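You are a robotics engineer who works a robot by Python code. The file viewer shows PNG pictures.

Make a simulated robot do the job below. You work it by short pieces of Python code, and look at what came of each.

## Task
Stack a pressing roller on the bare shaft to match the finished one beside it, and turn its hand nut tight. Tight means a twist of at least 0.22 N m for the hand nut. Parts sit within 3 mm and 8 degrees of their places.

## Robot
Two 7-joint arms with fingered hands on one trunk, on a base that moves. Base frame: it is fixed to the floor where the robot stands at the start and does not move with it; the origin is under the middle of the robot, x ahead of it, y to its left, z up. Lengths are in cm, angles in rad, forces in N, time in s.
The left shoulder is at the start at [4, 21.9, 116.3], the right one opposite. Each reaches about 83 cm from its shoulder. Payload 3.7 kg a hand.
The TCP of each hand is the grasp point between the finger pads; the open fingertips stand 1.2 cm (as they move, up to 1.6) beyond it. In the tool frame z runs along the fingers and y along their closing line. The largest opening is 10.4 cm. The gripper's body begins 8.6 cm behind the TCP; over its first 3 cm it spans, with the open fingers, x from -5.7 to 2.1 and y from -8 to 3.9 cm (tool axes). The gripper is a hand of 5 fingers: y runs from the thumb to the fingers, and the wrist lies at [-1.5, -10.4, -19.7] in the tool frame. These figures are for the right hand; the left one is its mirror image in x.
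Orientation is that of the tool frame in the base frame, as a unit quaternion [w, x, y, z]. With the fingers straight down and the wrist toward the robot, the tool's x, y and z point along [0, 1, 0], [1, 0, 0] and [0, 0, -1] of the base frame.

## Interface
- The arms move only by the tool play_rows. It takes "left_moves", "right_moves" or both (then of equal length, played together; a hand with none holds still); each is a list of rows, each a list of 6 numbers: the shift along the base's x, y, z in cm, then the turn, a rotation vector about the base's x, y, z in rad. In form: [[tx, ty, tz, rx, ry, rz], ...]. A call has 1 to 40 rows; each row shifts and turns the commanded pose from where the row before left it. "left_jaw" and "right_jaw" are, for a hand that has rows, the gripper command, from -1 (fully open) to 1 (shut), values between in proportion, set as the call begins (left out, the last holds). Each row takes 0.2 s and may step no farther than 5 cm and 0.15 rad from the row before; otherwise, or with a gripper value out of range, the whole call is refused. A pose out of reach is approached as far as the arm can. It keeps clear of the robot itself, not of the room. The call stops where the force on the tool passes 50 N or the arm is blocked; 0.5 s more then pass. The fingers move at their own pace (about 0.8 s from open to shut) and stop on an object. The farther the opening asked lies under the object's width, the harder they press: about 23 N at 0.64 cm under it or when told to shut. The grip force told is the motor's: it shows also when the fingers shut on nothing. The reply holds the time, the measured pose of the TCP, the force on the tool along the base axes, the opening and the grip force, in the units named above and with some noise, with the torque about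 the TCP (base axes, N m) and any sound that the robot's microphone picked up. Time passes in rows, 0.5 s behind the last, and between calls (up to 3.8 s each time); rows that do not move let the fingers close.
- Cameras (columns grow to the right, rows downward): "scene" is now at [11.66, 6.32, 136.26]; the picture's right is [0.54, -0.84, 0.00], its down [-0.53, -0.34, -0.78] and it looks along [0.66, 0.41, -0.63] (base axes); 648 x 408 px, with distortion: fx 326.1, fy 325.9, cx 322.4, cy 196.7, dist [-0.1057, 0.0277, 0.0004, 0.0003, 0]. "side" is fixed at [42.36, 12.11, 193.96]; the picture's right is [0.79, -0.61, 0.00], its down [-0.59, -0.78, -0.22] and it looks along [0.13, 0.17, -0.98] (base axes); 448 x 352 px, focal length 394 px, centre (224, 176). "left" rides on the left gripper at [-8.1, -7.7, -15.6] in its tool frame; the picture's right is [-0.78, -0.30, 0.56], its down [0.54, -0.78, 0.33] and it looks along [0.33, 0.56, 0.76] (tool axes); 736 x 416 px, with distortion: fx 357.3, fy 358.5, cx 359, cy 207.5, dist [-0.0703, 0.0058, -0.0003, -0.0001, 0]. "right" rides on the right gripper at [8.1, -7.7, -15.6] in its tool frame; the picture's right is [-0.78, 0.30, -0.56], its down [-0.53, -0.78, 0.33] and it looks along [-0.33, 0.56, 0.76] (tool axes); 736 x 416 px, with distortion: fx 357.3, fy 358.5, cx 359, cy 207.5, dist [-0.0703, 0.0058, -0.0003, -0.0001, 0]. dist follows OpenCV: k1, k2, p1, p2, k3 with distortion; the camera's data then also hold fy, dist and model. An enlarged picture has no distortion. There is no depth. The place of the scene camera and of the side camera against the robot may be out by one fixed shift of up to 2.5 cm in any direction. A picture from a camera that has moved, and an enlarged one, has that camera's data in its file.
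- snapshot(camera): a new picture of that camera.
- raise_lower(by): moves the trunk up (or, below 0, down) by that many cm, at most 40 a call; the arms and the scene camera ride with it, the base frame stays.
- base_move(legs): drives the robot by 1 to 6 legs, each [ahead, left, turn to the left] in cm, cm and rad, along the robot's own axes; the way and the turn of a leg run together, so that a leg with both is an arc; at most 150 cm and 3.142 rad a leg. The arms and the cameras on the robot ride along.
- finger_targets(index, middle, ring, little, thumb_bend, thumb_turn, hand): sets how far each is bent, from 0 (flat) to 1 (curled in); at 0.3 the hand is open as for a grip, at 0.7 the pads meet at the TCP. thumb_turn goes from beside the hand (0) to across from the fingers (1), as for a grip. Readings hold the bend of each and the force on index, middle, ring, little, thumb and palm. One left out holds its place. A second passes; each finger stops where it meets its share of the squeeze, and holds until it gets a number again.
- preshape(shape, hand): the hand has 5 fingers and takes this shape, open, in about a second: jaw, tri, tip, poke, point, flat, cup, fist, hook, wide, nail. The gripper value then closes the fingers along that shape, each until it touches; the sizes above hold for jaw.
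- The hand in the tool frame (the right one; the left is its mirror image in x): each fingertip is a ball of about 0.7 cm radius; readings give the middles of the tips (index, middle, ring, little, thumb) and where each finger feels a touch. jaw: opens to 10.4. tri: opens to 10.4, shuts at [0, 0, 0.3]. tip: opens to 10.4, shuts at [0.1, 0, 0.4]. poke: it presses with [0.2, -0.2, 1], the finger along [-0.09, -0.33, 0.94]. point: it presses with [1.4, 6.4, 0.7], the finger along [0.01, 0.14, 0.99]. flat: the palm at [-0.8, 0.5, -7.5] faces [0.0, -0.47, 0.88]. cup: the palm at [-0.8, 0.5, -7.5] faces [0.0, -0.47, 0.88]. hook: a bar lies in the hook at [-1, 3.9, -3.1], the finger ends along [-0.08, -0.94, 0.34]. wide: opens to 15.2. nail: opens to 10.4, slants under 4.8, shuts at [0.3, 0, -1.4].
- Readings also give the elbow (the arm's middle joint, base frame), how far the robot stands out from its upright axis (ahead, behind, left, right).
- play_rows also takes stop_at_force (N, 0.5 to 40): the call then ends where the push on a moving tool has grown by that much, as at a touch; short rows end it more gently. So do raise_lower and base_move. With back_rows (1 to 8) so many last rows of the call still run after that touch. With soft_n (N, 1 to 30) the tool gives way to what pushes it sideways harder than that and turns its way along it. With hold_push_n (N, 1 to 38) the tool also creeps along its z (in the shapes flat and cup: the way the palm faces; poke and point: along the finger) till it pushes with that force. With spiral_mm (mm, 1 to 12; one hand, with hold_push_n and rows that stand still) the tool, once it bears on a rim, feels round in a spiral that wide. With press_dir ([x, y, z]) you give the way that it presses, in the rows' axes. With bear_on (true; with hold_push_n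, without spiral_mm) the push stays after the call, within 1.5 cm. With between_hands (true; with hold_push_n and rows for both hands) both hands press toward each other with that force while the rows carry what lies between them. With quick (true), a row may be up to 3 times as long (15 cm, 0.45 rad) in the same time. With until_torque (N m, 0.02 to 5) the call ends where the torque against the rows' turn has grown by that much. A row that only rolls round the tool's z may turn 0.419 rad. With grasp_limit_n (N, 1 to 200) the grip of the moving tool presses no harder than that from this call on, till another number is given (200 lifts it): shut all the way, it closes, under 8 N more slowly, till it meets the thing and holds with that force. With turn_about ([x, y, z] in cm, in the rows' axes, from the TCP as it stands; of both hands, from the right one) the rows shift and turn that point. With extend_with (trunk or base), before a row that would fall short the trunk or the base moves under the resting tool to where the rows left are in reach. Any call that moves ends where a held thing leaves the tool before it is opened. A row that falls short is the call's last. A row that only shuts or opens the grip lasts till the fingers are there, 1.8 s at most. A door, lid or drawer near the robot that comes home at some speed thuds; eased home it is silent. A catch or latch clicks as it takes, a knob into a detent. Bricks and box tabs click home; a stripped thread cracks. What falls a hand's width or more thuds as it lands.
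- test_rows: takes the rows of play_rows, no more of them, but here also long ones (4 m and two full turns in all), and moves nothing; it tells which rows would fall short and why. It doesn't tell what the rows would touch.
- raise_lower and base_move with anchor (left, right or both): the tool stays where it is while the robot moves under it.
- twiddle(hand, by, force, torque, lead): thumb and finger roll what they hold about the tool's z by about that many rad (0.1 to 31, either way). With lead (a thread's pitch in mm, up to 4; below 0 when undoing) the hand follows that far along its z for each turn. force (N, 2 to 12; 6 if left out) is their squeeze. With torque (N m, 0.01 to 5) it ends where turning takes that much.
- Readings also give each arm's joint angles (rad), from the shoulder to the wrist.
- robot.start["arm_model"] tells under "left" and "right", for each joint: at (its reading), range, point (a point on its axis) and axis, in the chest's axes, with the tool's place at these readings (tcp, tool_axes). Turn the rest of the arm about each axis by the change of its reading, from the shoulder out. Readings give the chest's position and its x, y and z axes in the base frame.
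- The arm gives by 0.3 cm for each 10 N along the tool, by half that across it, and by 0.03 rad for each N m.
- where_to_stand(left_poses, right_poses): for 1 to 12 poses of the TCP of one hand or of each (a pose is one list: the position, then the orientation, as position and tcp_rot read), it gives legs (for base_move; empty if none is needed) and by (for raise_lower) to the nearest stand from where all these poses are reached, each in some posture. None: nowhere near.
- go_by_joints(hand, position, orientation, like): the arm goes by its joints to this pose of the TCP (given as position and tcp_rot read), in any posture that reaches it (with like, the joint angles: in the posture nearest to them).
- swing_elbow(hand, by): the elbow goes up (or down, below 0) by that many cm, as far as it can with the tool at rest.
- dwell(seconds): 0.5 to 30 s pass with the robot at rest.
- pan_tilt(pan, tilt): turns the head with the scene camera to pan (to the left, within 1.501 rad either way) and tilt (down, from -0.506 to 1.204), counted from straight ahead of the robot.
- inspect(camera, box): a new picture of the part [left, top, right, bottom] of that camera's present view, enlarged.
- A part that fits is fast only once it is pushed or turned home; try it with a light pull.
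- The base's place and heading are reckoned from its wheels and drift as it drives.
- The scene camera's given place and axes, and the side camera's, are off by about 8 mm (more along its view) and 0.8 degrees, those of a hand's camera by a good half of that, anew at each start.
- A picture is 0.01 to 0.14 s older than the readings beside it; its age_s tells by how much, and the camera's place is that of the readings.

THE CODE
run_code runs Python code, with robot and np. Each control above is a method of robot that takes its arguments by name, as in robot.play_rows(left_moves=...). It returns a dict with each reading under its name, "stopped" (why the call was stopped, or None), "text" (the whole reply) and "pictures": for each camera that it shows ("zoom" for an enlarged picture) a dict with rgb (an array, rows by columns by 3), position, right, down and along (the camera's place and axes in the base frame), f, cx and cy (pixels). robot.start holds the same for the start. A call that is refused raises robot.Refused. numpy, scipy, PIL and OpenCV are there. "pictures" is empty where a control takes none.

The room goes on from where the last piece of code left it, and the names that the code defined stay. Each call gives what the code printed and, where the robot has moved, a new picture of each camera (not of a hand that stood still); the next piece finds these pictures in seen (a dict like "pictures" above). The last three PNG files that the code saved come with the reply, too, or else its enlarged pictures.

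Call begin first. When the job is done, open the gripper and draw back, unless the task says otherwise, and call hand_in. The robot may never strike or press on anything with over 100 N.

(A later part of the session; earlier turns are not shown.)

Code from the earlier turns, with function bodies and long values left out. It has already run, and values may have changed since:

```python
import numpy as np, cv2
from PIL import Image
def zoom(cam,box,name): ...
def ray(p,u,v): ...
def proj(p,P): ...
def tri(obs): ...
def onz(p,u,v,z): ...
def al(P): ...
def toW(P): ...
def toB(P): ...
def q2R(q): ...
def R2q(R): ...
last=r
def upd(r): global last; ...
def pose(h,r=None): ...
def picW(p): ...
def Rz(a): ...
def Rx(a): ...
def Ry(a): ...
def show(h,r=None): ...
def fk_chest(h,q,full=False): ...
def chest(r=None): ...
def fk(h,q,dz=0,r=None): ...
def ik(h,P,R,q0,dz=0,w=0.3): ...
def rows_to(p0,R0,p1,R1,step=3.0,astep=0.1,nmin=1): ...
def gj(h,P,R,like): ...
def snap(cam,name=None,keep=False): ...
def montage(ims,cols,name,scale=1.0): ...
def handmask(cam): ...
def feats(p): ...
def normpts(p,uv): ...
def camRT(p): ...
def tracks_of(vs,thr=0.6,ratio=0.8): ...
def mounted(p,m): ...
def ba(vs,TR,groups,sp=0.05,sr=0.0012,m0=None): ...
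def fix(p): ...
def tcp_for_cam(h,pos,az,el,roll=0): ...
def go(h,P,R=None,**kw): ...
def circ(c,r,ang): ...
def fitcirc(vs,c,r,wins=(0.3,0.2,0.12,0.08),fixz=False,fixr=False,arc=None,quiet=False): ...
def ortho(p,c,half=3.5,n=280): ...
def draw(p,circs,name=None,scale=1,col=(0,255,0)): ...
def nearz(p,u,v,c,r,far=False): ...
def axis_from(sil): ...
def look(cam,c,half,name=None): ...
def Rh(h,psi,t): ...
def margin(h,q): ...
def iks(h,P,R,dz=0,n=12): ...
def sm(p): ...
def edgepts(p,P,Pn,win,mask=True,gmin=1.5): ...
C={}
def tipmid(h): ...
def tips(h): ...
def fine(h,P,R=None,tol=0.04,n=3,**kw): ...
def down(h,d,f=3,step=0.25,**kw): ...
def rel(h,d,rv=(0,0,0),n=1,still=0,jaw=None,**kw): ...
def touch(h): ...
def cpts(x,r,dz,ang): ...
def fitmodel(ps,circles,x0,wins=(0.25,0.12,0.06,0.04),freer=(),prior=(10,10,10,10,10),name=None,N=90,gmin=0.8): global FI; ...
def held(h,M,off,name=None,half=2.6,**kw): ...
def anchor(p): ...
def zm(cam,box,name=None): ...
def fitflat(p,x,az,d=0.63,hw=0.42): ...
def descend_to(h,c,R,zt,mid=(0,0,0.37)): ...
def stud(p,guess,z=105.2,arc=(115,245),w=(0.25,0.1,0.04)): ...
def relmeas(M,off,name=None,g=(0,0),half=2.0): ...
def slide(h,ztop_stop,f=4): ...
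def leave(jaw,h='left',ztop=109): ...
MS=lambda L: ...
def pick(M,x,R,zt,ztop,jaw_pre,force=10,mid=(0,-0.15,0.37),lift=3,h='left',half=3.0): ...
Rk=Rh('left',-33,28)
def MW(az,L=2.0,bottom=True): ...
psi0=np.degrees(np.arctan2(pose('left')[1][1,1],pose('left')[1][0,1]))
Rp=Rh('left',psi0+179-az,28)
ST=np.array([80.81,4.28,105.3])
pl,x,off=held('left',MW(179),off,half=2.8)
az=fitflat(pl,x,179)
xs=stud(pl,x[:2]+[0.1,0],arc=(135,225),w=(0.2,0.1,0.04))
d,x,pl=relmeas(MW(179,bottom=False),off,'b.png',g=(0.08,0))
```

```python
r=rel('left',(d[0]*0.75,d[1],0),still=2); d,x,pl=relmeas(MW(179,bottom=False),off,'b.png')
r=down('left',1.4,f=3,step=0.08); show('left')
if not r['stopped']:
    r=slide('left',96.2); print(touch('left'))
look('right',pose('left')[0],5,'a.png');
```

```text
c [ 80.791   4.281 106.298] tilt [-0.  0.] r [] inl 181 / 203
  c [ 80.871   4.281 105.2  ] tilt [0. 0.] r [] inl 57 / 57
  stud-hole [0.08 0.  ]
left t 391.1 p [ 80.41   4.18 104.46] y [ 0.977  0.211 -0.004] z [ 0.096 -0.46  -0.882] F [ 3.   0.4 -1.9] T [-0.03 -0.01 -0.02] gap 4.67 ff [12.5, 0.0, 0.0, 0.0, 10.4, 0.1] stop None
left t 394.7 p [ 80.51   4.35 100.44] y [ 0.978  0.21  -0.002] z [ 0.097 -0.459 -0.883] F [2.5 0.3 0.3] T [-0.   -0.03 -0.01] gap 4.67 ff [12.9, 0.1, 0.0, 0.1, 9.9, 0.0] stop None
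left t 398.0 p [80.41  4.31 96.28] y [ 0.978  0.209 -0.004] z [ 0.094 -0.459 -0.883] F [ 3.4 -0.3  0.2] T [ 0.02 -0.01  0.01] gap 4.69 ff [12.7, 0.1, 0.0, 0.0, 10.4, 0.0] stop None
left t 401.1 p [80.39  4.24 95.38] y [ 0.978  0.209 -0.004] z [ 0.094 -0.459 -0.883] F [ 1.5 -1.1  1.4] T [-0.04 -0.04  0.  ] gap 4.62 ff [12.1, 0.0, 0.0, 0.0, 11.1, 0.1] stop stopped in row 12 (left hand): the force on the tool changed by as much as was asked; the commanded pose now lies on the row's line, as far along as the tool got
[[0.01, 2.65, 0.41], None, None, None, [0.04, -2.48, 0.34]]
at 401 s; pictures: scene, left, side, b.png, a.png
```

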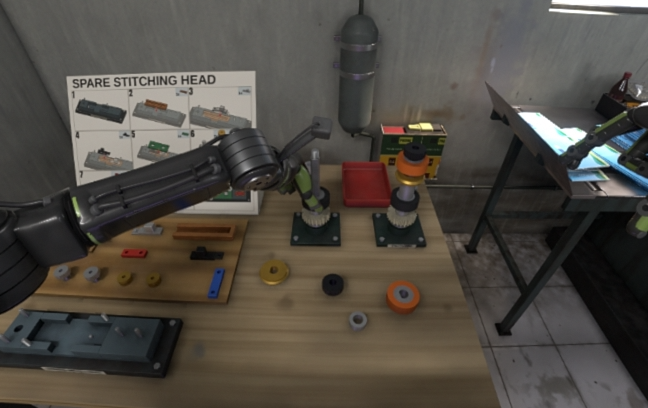

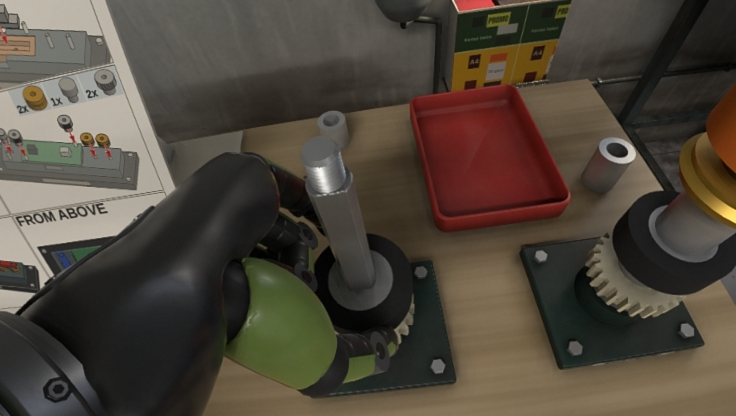

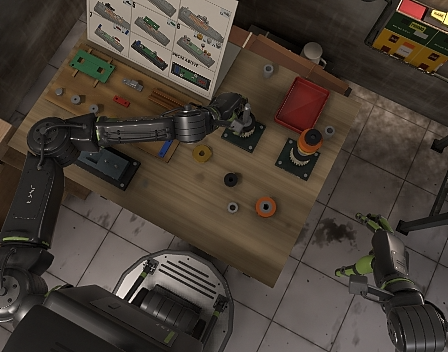

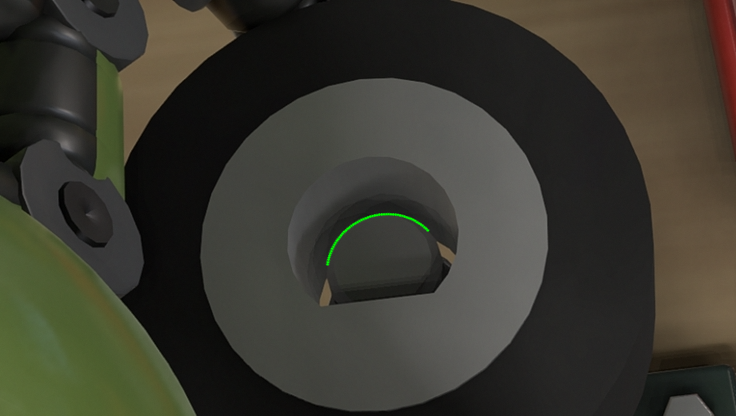

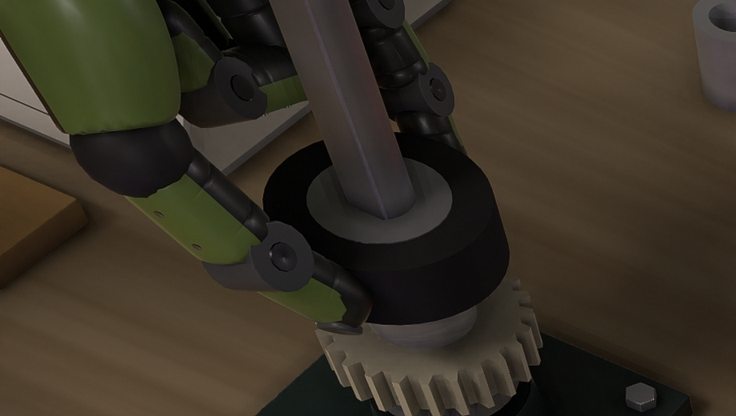

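```python
leave(-0.4)
r=go('left',(62,20,113),Rh('left',0,20))
r=upd(robot.preshape(shape='tip',hand='right'))
s4=C['sp4']; R4=Rh('right',-8,47)
r=go('right',(80,-28,108),Rh('right',-8,40),jaw=0.0); show('right')
P4=np.array([s4[0],s4[1],89.0])-R4@[0,0,0.37]
p0,R0=pose('right'); w1=P4+[0,-4,8]
rows=rows_to(p0,R0,w1,R4)+rows_to(w1,R4,P4,R4)
print(robot.test_rows(right_moves=rows)['text'])
print(ik('right',P4,R4,last['right_joint angles']))
```

```text
left t 405.0 p [80.38  4.16 95.29] y [ 0.978  0.21  -0.003] z [ 0.096 -0.46  -0.883] F [0.2 0.5 0.2] T [0.01 0.   0.01] gap 7.27 ff [0.0, 0.0, 0.0, 0.1, 0.1, 0.0] stop None
left t 408.8 p [ 80.35   4.76 108.75] y [ 0.978  0.21  -0.003] z [ 0.096 -0.46  -0.883] F [0.9 0.  0.2] T [ 0.01 -0.    0.  ] gap 7.27 ff [0.0, 0.1, 0.0, 0.0, 0.0, 0.0] stop None
right t 414.8 p [ 80.07 -27.71 108.24] y [ 0.99  -0.141 -0.005] z [ 0.087  0.638 -0.765] F [-0.8  0.3  0. ] T [-0.04 -0.02  0.01] gap 5.11 ff [0.0, 0.0, 0.1, 0.0, 0.1, 0.0] stop None
every row is in reach
right fingertips at the last pose, as now bent (base frame): [[92.4, 24.8, 88.8], [90.2, 19.5, 91.6], [90.4, 17.8, 91.0], [90.7, 16.6, 90.5], [86.0, 22.7, 88.8]]
(array([ 1.016,  0.376, -0.503,  0.68 ,  1.339, -0.85 ,  0.15 ]), np.float64(0.0010902030228883766))
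at 415 s; pictures: scene, right, left, side
```

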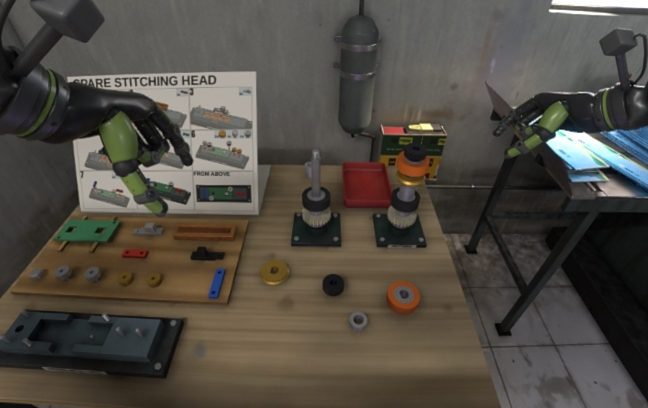

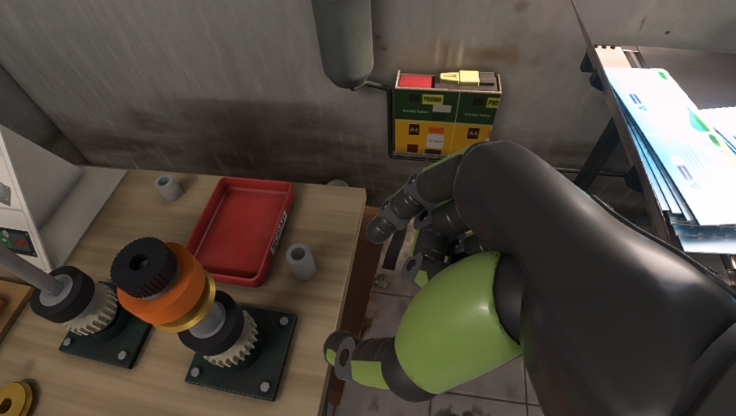

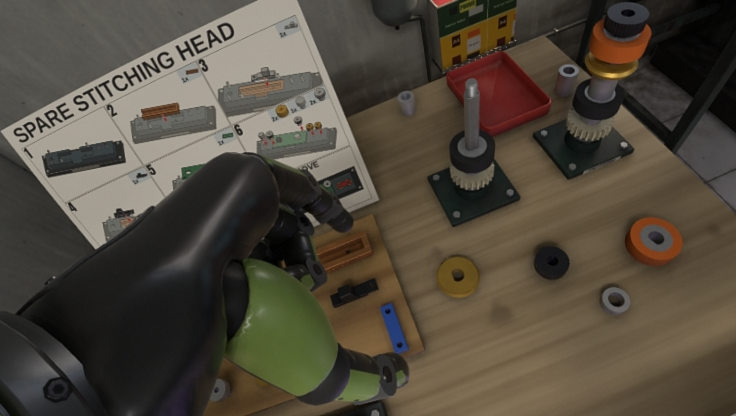

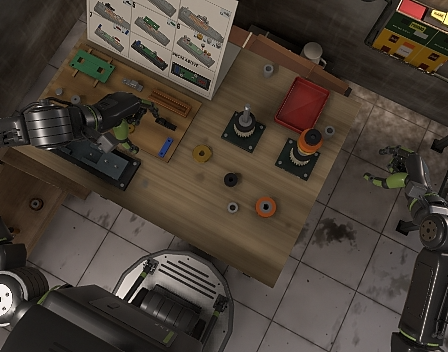

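```python
r=go('right',w1,R4,step=2); show('right')
r=go('right',P4+[0,-0.5,3.2],R4,step=1,still=2,stop_at_force=6); show('right'); print(toW(r['right_elbow']),r['right_joint angles'])
pg=look('right',s4[:3],3.0); x=fitmodel([pg],MS(4),[s4[0],s4[1],89.95],wins=(0.3,0.15,0.05),prior=(10,10,1e-4,1e-4,1e-4),name='a.png')
look('scene',[86,-19,98],13,'b.png'); look('side',[86,-19,98],18,'c.png');
```

```text
right t 417.2 p [ 90.73 -21.76  97.12] y [ 0.991 -0.136  0.005] z [ 0.103  0.72  -0.686] F [-0.4 -0.1 -0.5] T [0.01 0.   0.02] gap 5.11 ff [0.0, 0.0, 0.1, 0.0, 0.0, 0.0] stop None
right t 420.8 p [ 90.73 -17.93  92.5 ] y [ 0.99  -0.138  0.005] z [ 0.105  0.727 -0.678] F [ 0.2 -0.4 -0.1] T [ 0.01 -0.03  0.01] gap 5.11 ff [0.1, 0.0, 0.0, 0.1, 0.0, 0.0] stop None
[ 48.631 -33.797 106.81 ] [1.168, 0.536, -1.012, 0.752, 1.758, -0.717, 0.23]
  c [ 90.753 -17.352  89.95 ] tilt [ 0. -0.] r [] inl 177 / 180
at 421 s; pictures: scene, right, side, a.png, b.png, c.png
```

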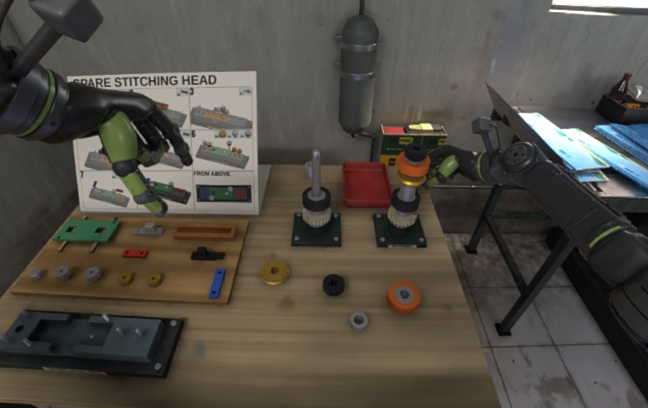

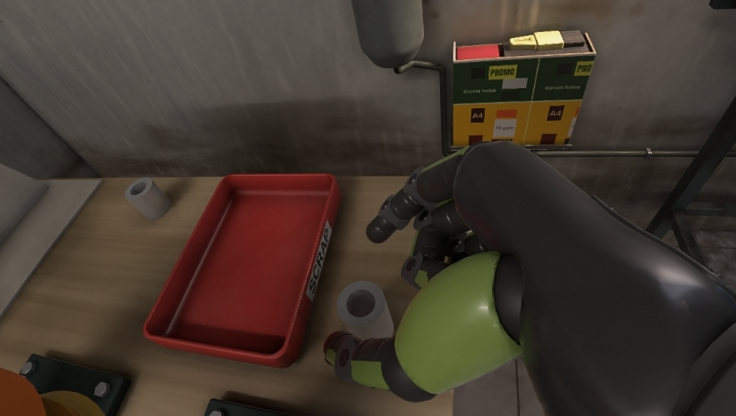

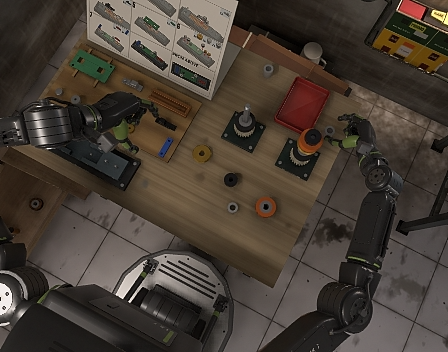

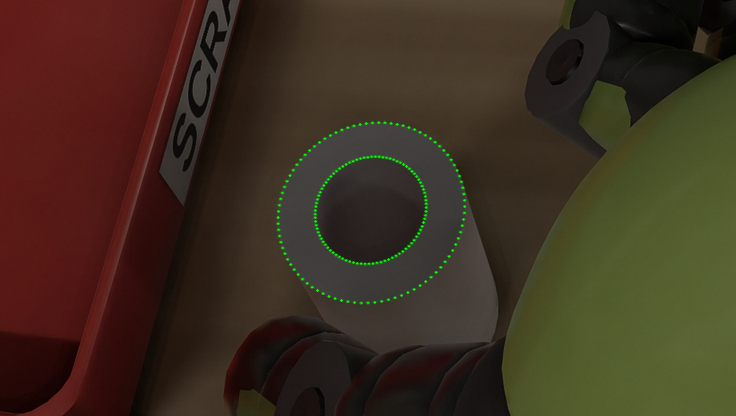

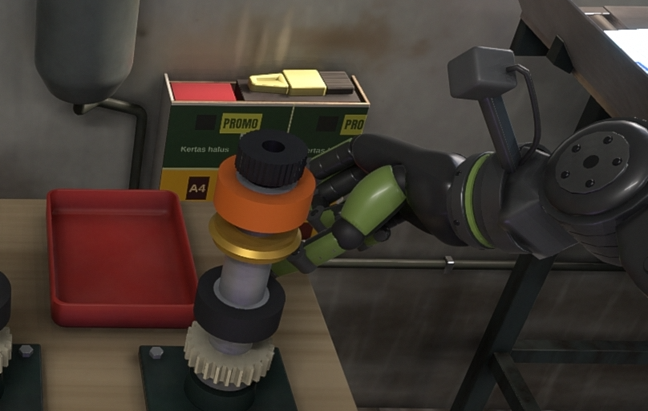

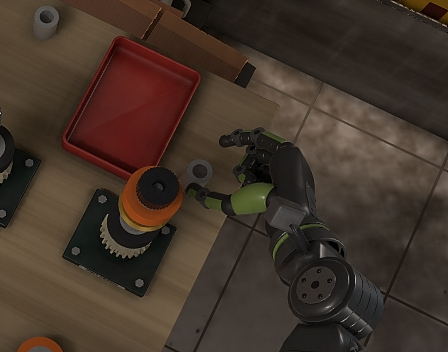

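```python
off=pick(MS(4),x,R4,89.1,89.95,0.2,force=10,mid=(0,-0.05,0.37),h='right')
MS4=[(1.4,0,None),(0.833,0,None),(1.4,-4.0,(-80,80))]
pl,x,off=held('right',MS4,off,'a.png',half=3.2); print(off)
look('side',[86,-19,94],12,'c.png');
```

```text
right t 423.0 p [ 90.81 -17.55  89.2 ] y [ 0.99  -0.144 -0.005] z [ 0.102  0.724 -0.682] F [ 0.4 -0.1  0.2] T [0.01 0.   0.03] gap 5.11 ff [0.0, 0.0, 0.0, 0.0, 0.0, 0.1] stop None
[[ 94.081 -17.692  88.962]
 [ 87.563 -16.786  88.979]] None
  c [ 90.714 -17.375  89.95 ] tilt [ 0. -0.] r [] inl 180 / 180
  residual [-0.083 -0.105]
right t 426.5 p [ 90.68 -17.68  89.08] y [ 0.99  -0.144 -0.005] z [ 0.102  0.724 -0.682] F [-0.1 -0.9  0.3] T [-0.01  0.03  0.02] gap 2.29 ff [8.6, 0.1, 0.0, 0.0, 8.5, 0.1] stop None
[[0.1, 1.84, 0.43], [-0.92, -0.23, -5.83], [-2.57, -0.5, -6.51], [-3.64, -0.55, -7.02], [-0.06, -1.82, 0.22]] [[0.06, 1.37, 0.47], None, None, None, [0.18, -1.25, 0.37]] 10.2
right t 427.8 p [ 90.67 -17.61  92.12] y [ 0.989 -0.146 -0.004] z [ 0.104  0.725 -0.681] F [ 0.  -0.1 -0.9] T [ 0.02 -0.01 -0.01] gap 2.29 ff [8.5, 0.0, 0.0, 0.0, 8.5, 0.0] stop None
  c [ 90.903 -17.156  92.99 ] tilt [-0.69  0.94] r [] inl 200 / 212
[ 0.967  0.164 -0.238]
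at 428 s; pictures: scene, right, side, a.png, c.png
```

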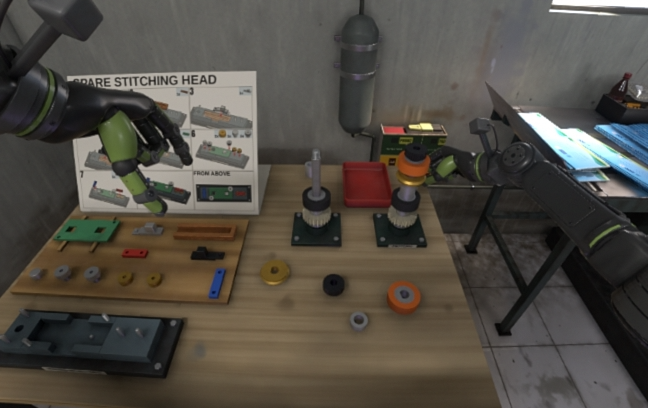

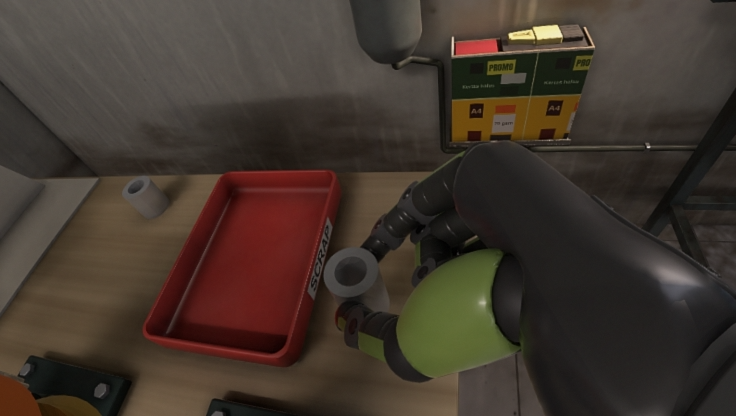

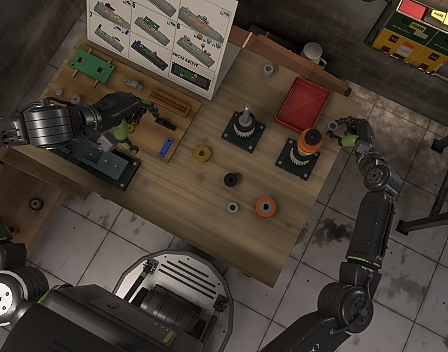

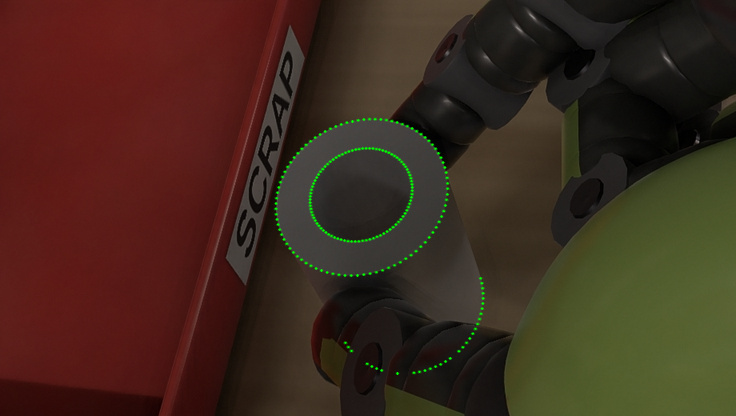

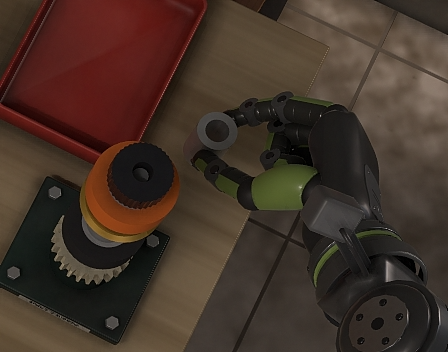

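```python
r=go('right',(90,-23,99),R4,step=2)
r=go('right',(70,-23,100),Rh('right',0,47),step=2.5)
R5=Rh('right',28,47)
r=go('right',(54,-10,98),R5,step=2.5); show('right'); print(toW(r['right_elbow']),r['right_joint angles'])
r=go('right',np.array([53,-9,91.0])-R5@off,R5,step=1.5,still=2); show('right')
pl,x,off=held('right',MS4,off,'a.png',half=3.2); print(off)
r=down('right',1.6,f=2.5,step=0.1); show('right'); print(touch('right'))
pl,x,off=held('right',MS4,off,'a.png',half=3.2); print(off)
```

```text
right t 433.7 p [54.28 -9.95 97.84] y [0.882 0.472 0.005] z [-0.343  0.648 -0.68 ] F [0.2 1.  0. ] T [ 0.01  0.03 -0.02] gap 2.32 ff [8.4, 0.1, 0.0, 0.0, 8.2, 0.0] stop None
[ 30.945 -49.098 111.14 ] [0.923, 1.299, -1.08, 2.18, 1.932, -0.679, 0.354]
right t 435.4 p [52.79 -9.5  90.06] y [ 0.882  0.471 -0.003] z [-0.345  0.642 -0.684] F [ 0.3 -0.8 -0.6] T [ 0.   -0.02 -0.02] gap 2.32 ff [8.2, 0.0, 0.0, 0.0, 8.2, 0.1] stop None
  c [52.71  -8.935 90.913] tilt [-2.06  0.  ] r [] inl 198 / 206
[ 0.99   0.189 -0.192]
right t 438.8 p [53.   -9.67 89.17] y [ 0.882  0.471 -0.003] z [-0.345  0.642 -0.684] F [-0.2 -0.6  2. ] T [-0.03 -0.01  0.02] gap 2.23 ff [8.5, 0.0, 0.1, 0.1, 8.4, 0.0] stop stopped in row 14 (right hand): the force on the tool changed by as much as was asked; the commanded pose now lies on the row's line, as far along as the tool got
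[[0.11, 1.39, 0.38], None, None, None, [0.11, -1.27, 0.41]]
  c [52.896 -9.126 90.054] tilt [-0.18  0.39] r [] inl 200 / 206
[ 1.005  0.159 -0.222]
at 439 s; pictures: scene, right, side, a.png
```

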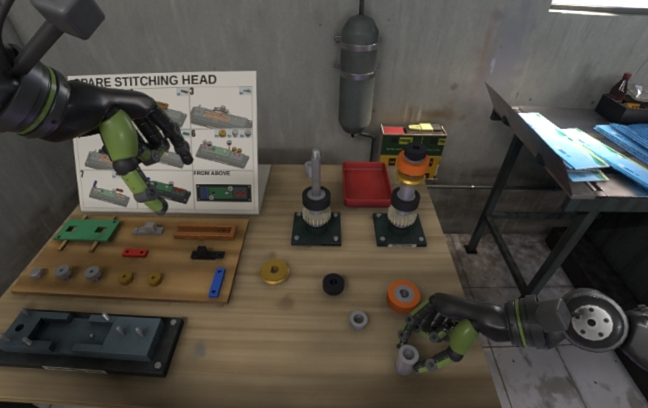

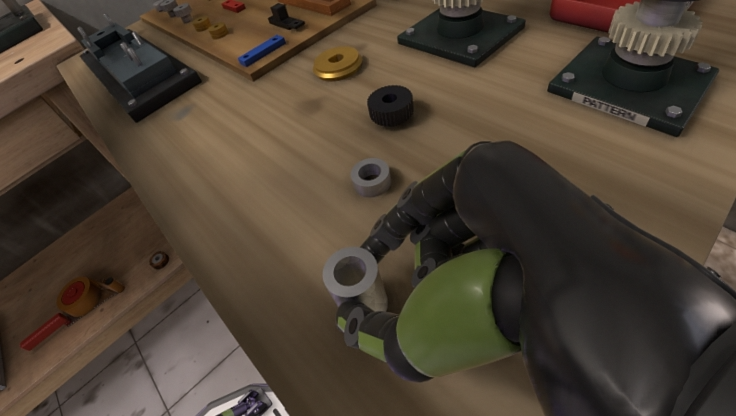

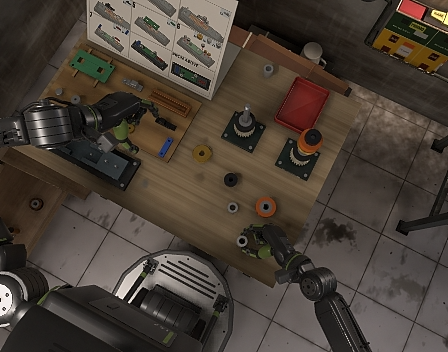

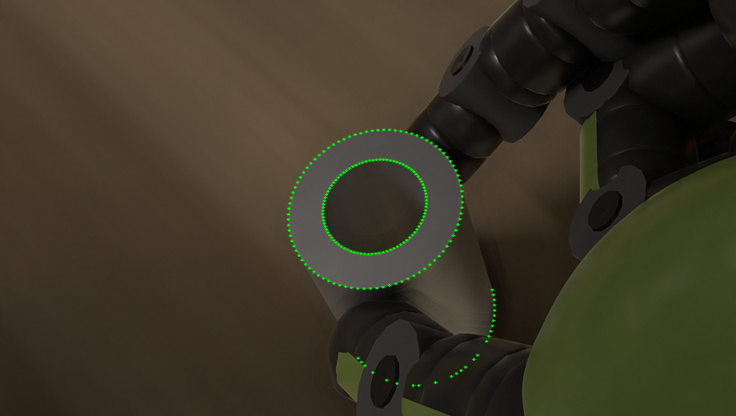

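```python
r=rel('right',(0,0,0.03),jaw=-0.1,still=4); show('right')
r=rel('right',(0,0,4),n=5,stop_at_force=5)
r=go('right',(55,-18,104),Rh('right',20,40))
r=go('right',(60,-28,112),Rh('right',0,20)); show('right')
Rs4=Rh('left',-25,28)
r=go('left',(55,0,104),Rs4,jaw=0.0)
r=go('left',np.array([52.9,-9.1,93])-Rs4@[0,0,0.37],Rs4,step=2,still=2); show('left'); print(toW(r['left_elbow']),r['left_joint angles'])
pg=look('left',[52.9,-9.1,90],3.0); x=fitmodel([pg],MS(4),[52.9,-9.1,89.97],wins=(0.3,0.15,0.05),prior=(10,10,1e-4,1e-4,1e-4),name='a.png')
```

```text
right t 440.9 p [52.86 -9.55 89.09] y [ 0.882  0.471 -0.003] z [-0.345  0.642 -0.684] F [-0.   0.1 -0.3] T [0.01 0.   0.03] gap 5.7 ff [0.0, 0.0, 0.0, 0.0, 0.1, 0.0] stop None
right t 446.5 p [ 59.84 -27.99 112.21] y [ 1.     0.003 -0.005] z [-0.006  0.35  -0.937] F [ 0.1 -0.3 -0.3] T [ 0.01 -0.02  0.  ] gap 5.7 ff [0.0, 0.0, 0.1, 0.1, 0.1, 0.0] stop None
left t 451.1 p [53.   -8.74 93.33] y [ 0.906 -0.424  0.001] z [-0.197 -0.424 -0.884] F [-0.5  0.   0. ] T [-0.01 -0.02  0.  ] gap 5.26 ff [0.0, 0.1, 0.1, 0.0, 0.1, 0.0] stop None
[ 51.129  34.461 106.63 ] [1.227, 0.368, -1.485, 2.149, 0.714, -1.143, 1.56]
  c [52.789 -8.943 89.97 ] tilt [0. 0.] r [] inl 179 / 180
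at 451 s; pictures: scene, right, left, side, a.png
```

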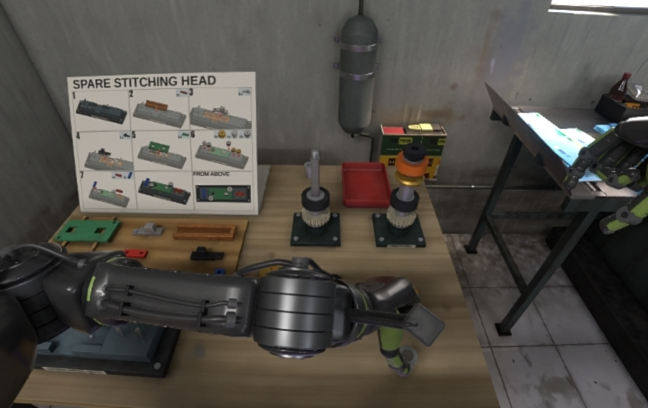

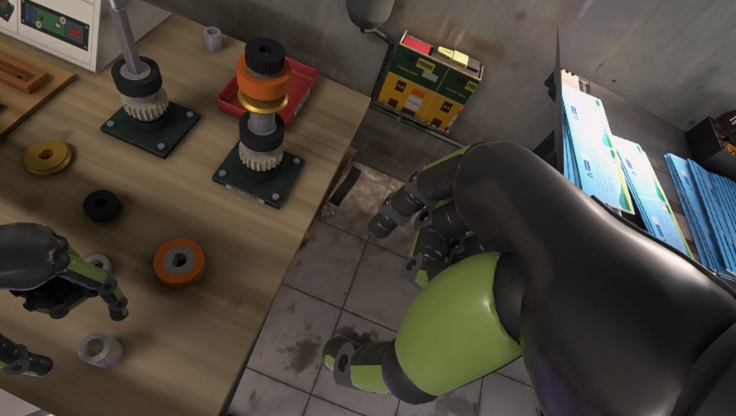

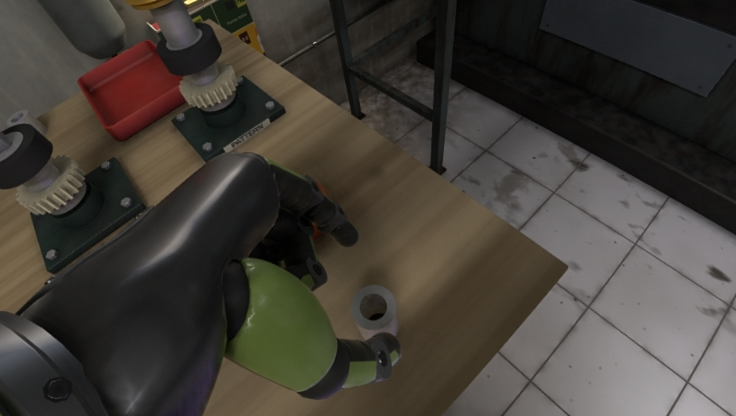

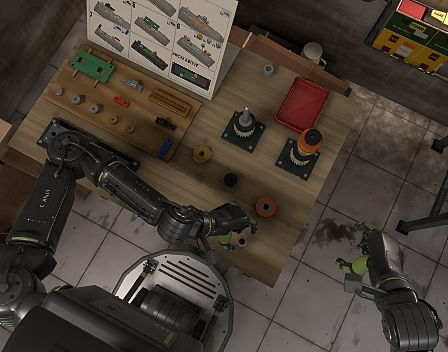

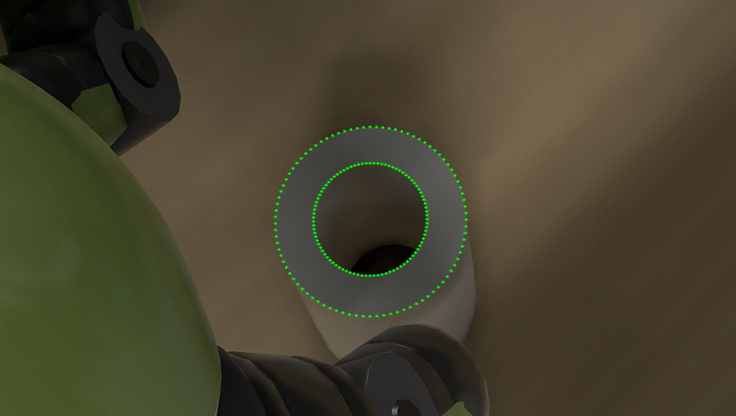

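```python
off=pick(MS(4),x,Rs4,88.75,89.97,0.2,force=10,mid=(0,-0.05,0.37))
pl,x,off=held('left',MS4,off,'c.png',half=3.2); print(off)
r=go('left',(56,-3,103),Rs4)
Rp=Rh('left',12,28)
r=go('left',(72,4,113),Rp)
go('right',(62,-28,112),Ry(-18)@Rh('right',5,28))
r=go('left',np.r_[ST[:2],112]-Rp@off,Rp,step=2,still=1)
r=go('left',np.r_[ST[:2],105.3+0.45+4.0]-Rp@off,Rp,step=1,still=2); show('left')
pl,x,off=held('left',MS4,off,half=3.2); print(off)
xb=cpts(x,0,-4.0,np.array([0.]))[0]; print('bottom',xb)
draw(pl,[np.r_[xb[:2],105.2,0.6],np.r_[xb[:2],103.85,0.8],np.r_[xb[:2],95.8,1.7],np.r_[xb[:2],95.8,2.7]],'a.png');
pr=look('right',[ST[0],ST[1],106.5],3.5,'b.png')
```

```text
left t 453.7 p [52.84 -8.89 89.09] y [ 0.906 -0.424  0.001] z [-0.196 -0.422 -0.885] F [ 0.4 -0.2 -0.3] T [-0.03  0.05 -0.03] gap 5.26 ff [0.1, 0.1, 0.0, 0.0, 0.0, 0.1] stop None
[[ 55.71  -10.482  88.75 ]
 [ 49.664  -7.594  88.861]] None
  c [52.848 -8.957 89.97 ] tilt [0. 0.] r [] inl 176 / 180
  residual [0.122 0.068]
left t 457.4 p [52.92 -8.76 89.15] y [ 0.906 -0.424  0.001] z [-0.197 -0.424 -0.884] F [-0.3 -0.5  0. ] T [0.   0.   0.01] gap 2.43 ff [9.0, 0.0, 0.1, 0.0, 9.0, 0.0] stop None
[[0.03, 1.82, 0.35], [0.9, -0.24, -5.89], [2.44, -0.54, -6.59], [3.66, -0.6, -6.97], [0.04, -1.87, 0.17]] [[0.01, 1.37, 0.41], None, None, None, [0.09, -1.31, 0.23]] 9.9
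left t 459.0 p [52.94 -8.92 92.16] y [ 0.906 -0.424  0.001] z [-0.197 -0.424 -0.884] F [1.1 0.8 0. ] T [-0.    0.01 -0.03] gap 2.43 ff [9.0, 0.0, 0.1, 0.0, 9.1, 0.1] stop None
  c [53.078 -9.11  92.905] tilt [-0.08  0.15] r [] inl 193 / 206
[-0.453  0.206 -0.603]
left t 466.7 p [ 80.34   4.32 109.18] y [0.979 0.203 0.001] z [ 0.097 -0.461 -0.882] F [ 0.2 -0.5 -0.6] T [ 0.02 -0.01 -0.03] gap 2.3 ff [8.5, 0.1, 0.0, 0.0, 8.5, 0.1] stop None
  c [ 80.544   4.213 109.942] tilt [-0.28  0.32] r [] inl 194 / 212
[-0.486  0.184 -0.604]
bottom [ 80.522   4.193 105.942]
at 467 s; pictures: scene, right, left, side, c.png, a.png, b.png
```

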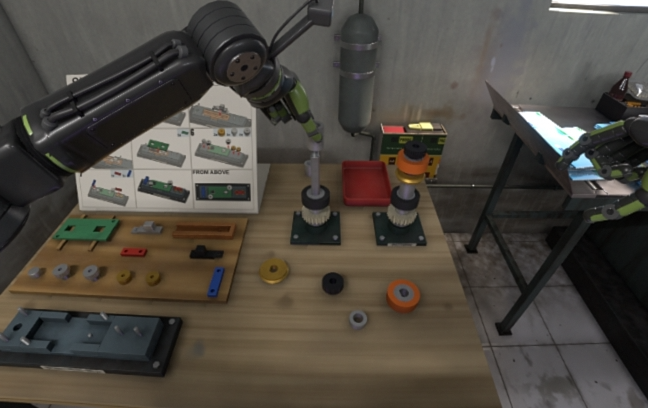

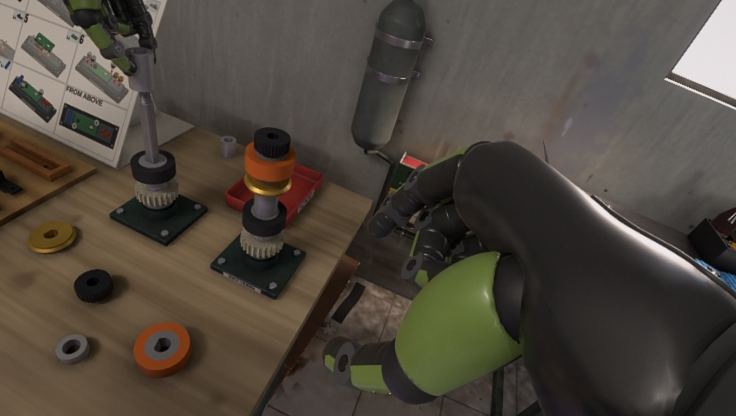

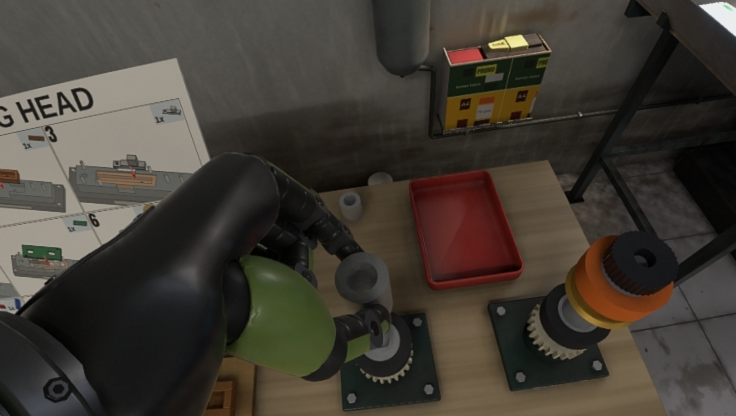

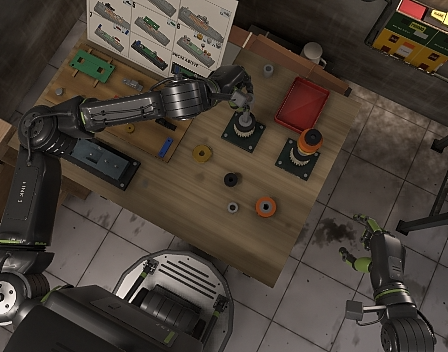

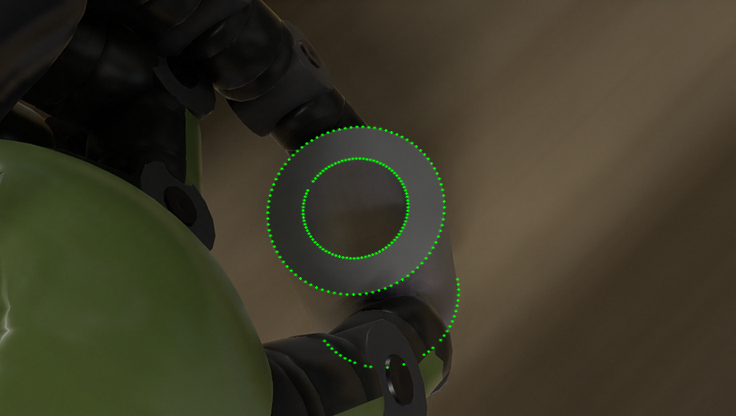

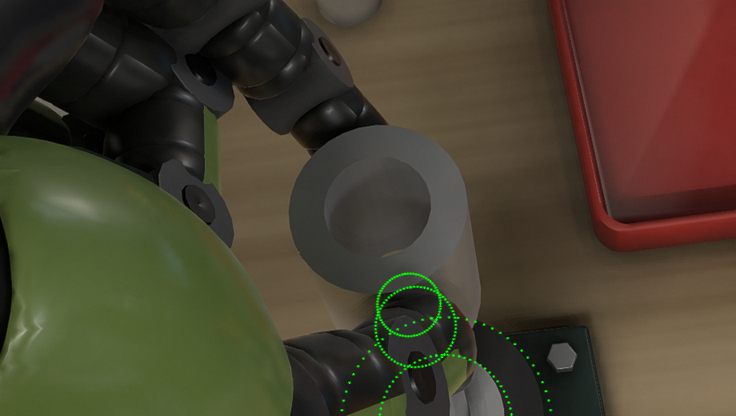

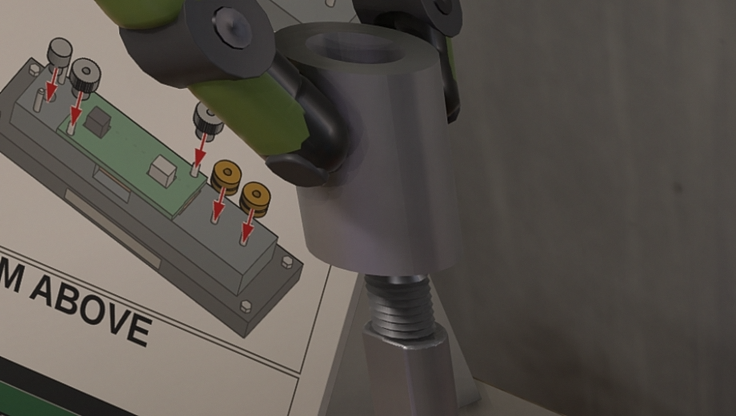

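```python
def azi(p,u,v):
    o,d=ray(p,u,v); return np.arctan2(d[1],d[0])
def latoff(p,a1,a2,b1,b2,c=ST):
    aa=(azi(p,*a1)+azi(p,*a2))/2; ab=(azi(p,*b1)+azi(p,*b2))/2; D=np.linalg.norm((c-p['position'])[:2])
    print('widths',(azi(p,*a1)-azi(p,*a2))*D,(azi(p,*b1)-azi(p,*b2))*D)
    return np.array([-np.sin(aa),np.cos(aa)]),(ab-aa)*D
n1,e1=latoff(pr,(307,235),(454,235),(366,295),(431,297)); print(n1,e1)
pk=look('left',[ST[0],ST[1],95.8],3.6)
xk=fitmodel([pk],[(2.7,0,(-60,150)),(1.7,0,(-50,120))],[ST[0],ST[1],95.8],wins=(0.3,0.1,0.05),prior=(10,10,1e-4,1e-4,1e-4),name='a.png'); print(xk[:2]-xb[:2],(xk[:2]-xb[:2])@n1)
psn=look('scene',[ST[0],ST[1],106],3,'b.png')
```

```text
widths 2.6404561226574335 1.1908877048732818
[-0.728  0.686] -0.14304635070093627
  c [80.698  4.361 95.8  ] tilt [0. 0.] r [] inl 83 / 92
[0.176 0.167] -0.013084991287938089
at 467 s; pictures: a.png, b.png
```

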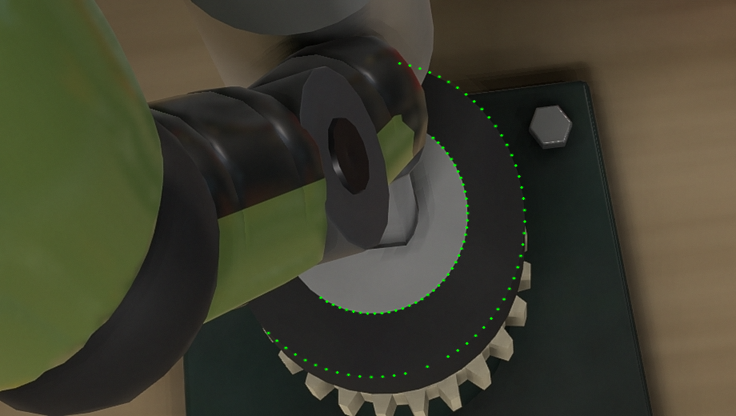

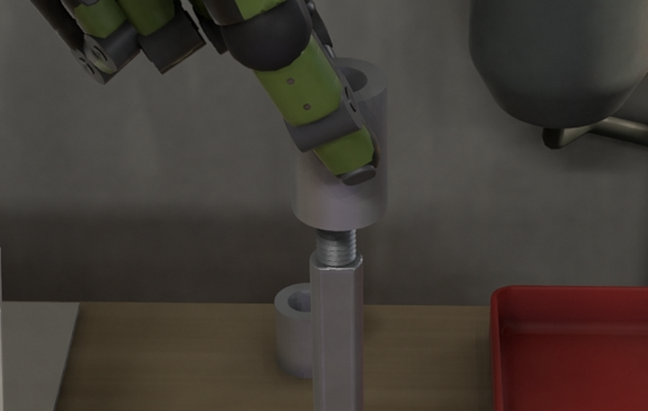

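```python
r=rel('left',(0.24,0.10,0),still=2); show('left')
r=down('left',1.6,f=3,step=0.12); show('left')
pr=look('right',[ST[0],ST[1],105.5],3.0,'a.png'); psn=look('scene',[ST[0],ST[1],105],3,'b.png')
pl,x,off=held('left',MS4,off,half=2.4); xb=cpts(x,0,-4.0,np.array([0.]))[0]; print('bottom',xb); draw(pl,[np.r_[xb[:2],105.2,0.6]],'c.png');
```

```text
left t 467.4 p [ 80.42   4.32 109.21] y [0.979 0.203 0.001] z [ 0.097 -0.461 -0.882] F [-0.   0.4 -0.9] T [-0.01  0.   -0.03] gap 2.3 ff [8.5, 0.0, 0.0, 0.0, 8.5, 0.1] stop None
left t 470.5 p [ 80.45   4.42 107.55] y [0.979 0.203 0.001] z [ 0.097 -0.461 -0.882] F [ 0.2  0.5 -0.3] T [ 0.01 -0.    0.01] gap 2.23 ff [8.5, 0.0, 0.0, 0.0, 8.4, 0.1] stop None
  c [ 80.609   4.342 108.265] tilt [ 0.33 -1.25] r [] inl 190 / 205
bottom [ 80.697   4.365 104.266]
at 471 s; pictures: scene, left, side, a.png, b.png, c.png
```

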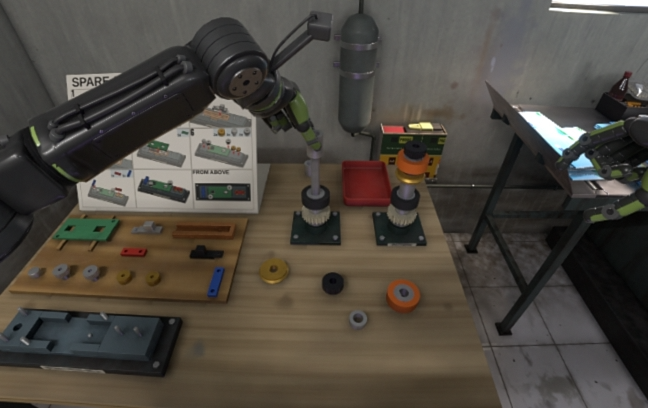

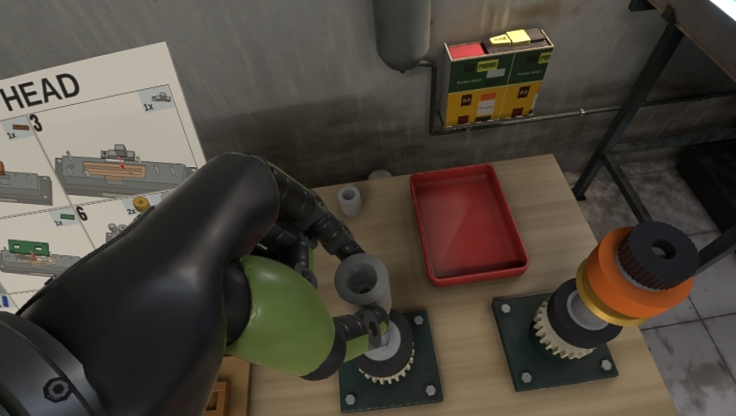

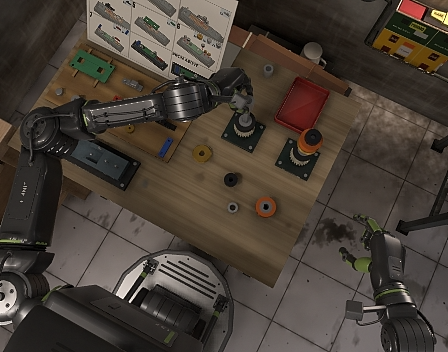

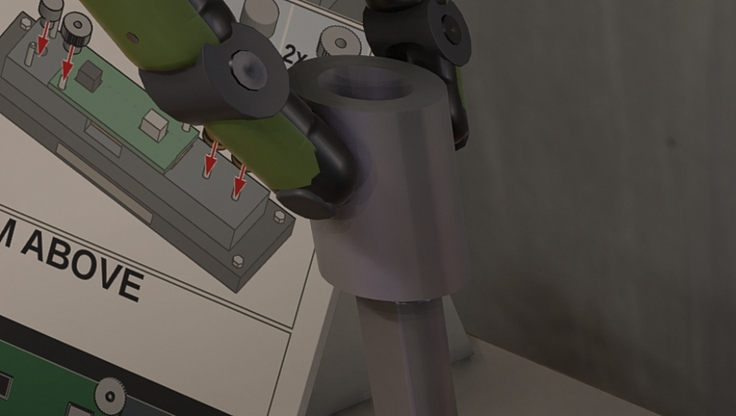

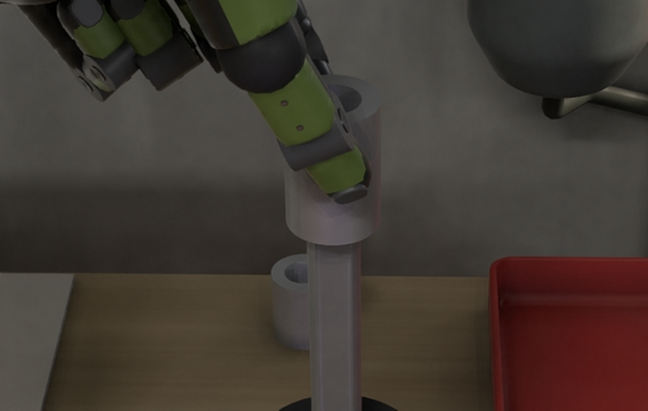

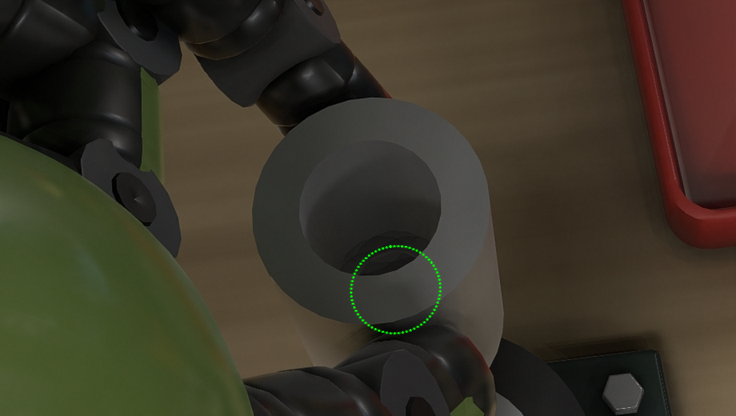

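```python
r=rel('left',(0.03,-0.04,0),still=1)
r=down('left',1.6,f=3,step=0.08); show('left')
if not r['stopped']:
    r=slide('left',100.0); print(touch('left'))
look('right',pose('left')[0]-[0,0,1],5,'a.png');
```

```text
left t 475.3 p [ 80.62   4.39 105.91] y [ 0.979  0.203 -0.   ] z [ 0.096 -0.464 -0.881] F [ 0.2 -0.4  0.5] T [-0.03  0.01  0.01] gap 2.25 ff [8.2, 0.1, 0.0, 0.1, 8.7, 0.0] stop None
left t 478.7 p [ 80.57   4.47 101.64] y [ 0.979  0.203 -0.   ] z [ 0.096 -0.464 -0.881] F [ 0.2  1.4 -0.5] T [-0.01  0.    0.01] gap 2.29 ff [9.3, 0.1, 0.0, 0.0, 9.4, 0.0] stop None
left t 480.3 p [ 80.67   4.32 100.23] y [ 0.979  0.203 -0.   ] z [ 0.096 -0.464 -0.881] F [-0.   1.8  0.4] T [-0.02 -0.02 -0.02] gap 2.3 ff [8.8, 0.0, 0.1, 0.0, 9.3, 0.1] stop None
left t 483.9 p [80.55  4.21 98.96] y [0.979 0.204 0.003] z [ 0.099 -0.464 -0.88 ] F [ 0.5 -0.3  1. ] T [0.02 0.   0.01] gap 2.33 ff [9.6, 0.0, 0.1, 0.0, 9.4, 0.0] stop stopped in row 16 (left hand): the force on the tool changed by as much as was asked; the commanded pose now lies on the row's line, as far along as the tool got
[[0.05, 1.37, 0.45], None, None, None, [0.0, -1.38, 0.27]]
at 484 s; pictures: scene, left, side, a.png
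```

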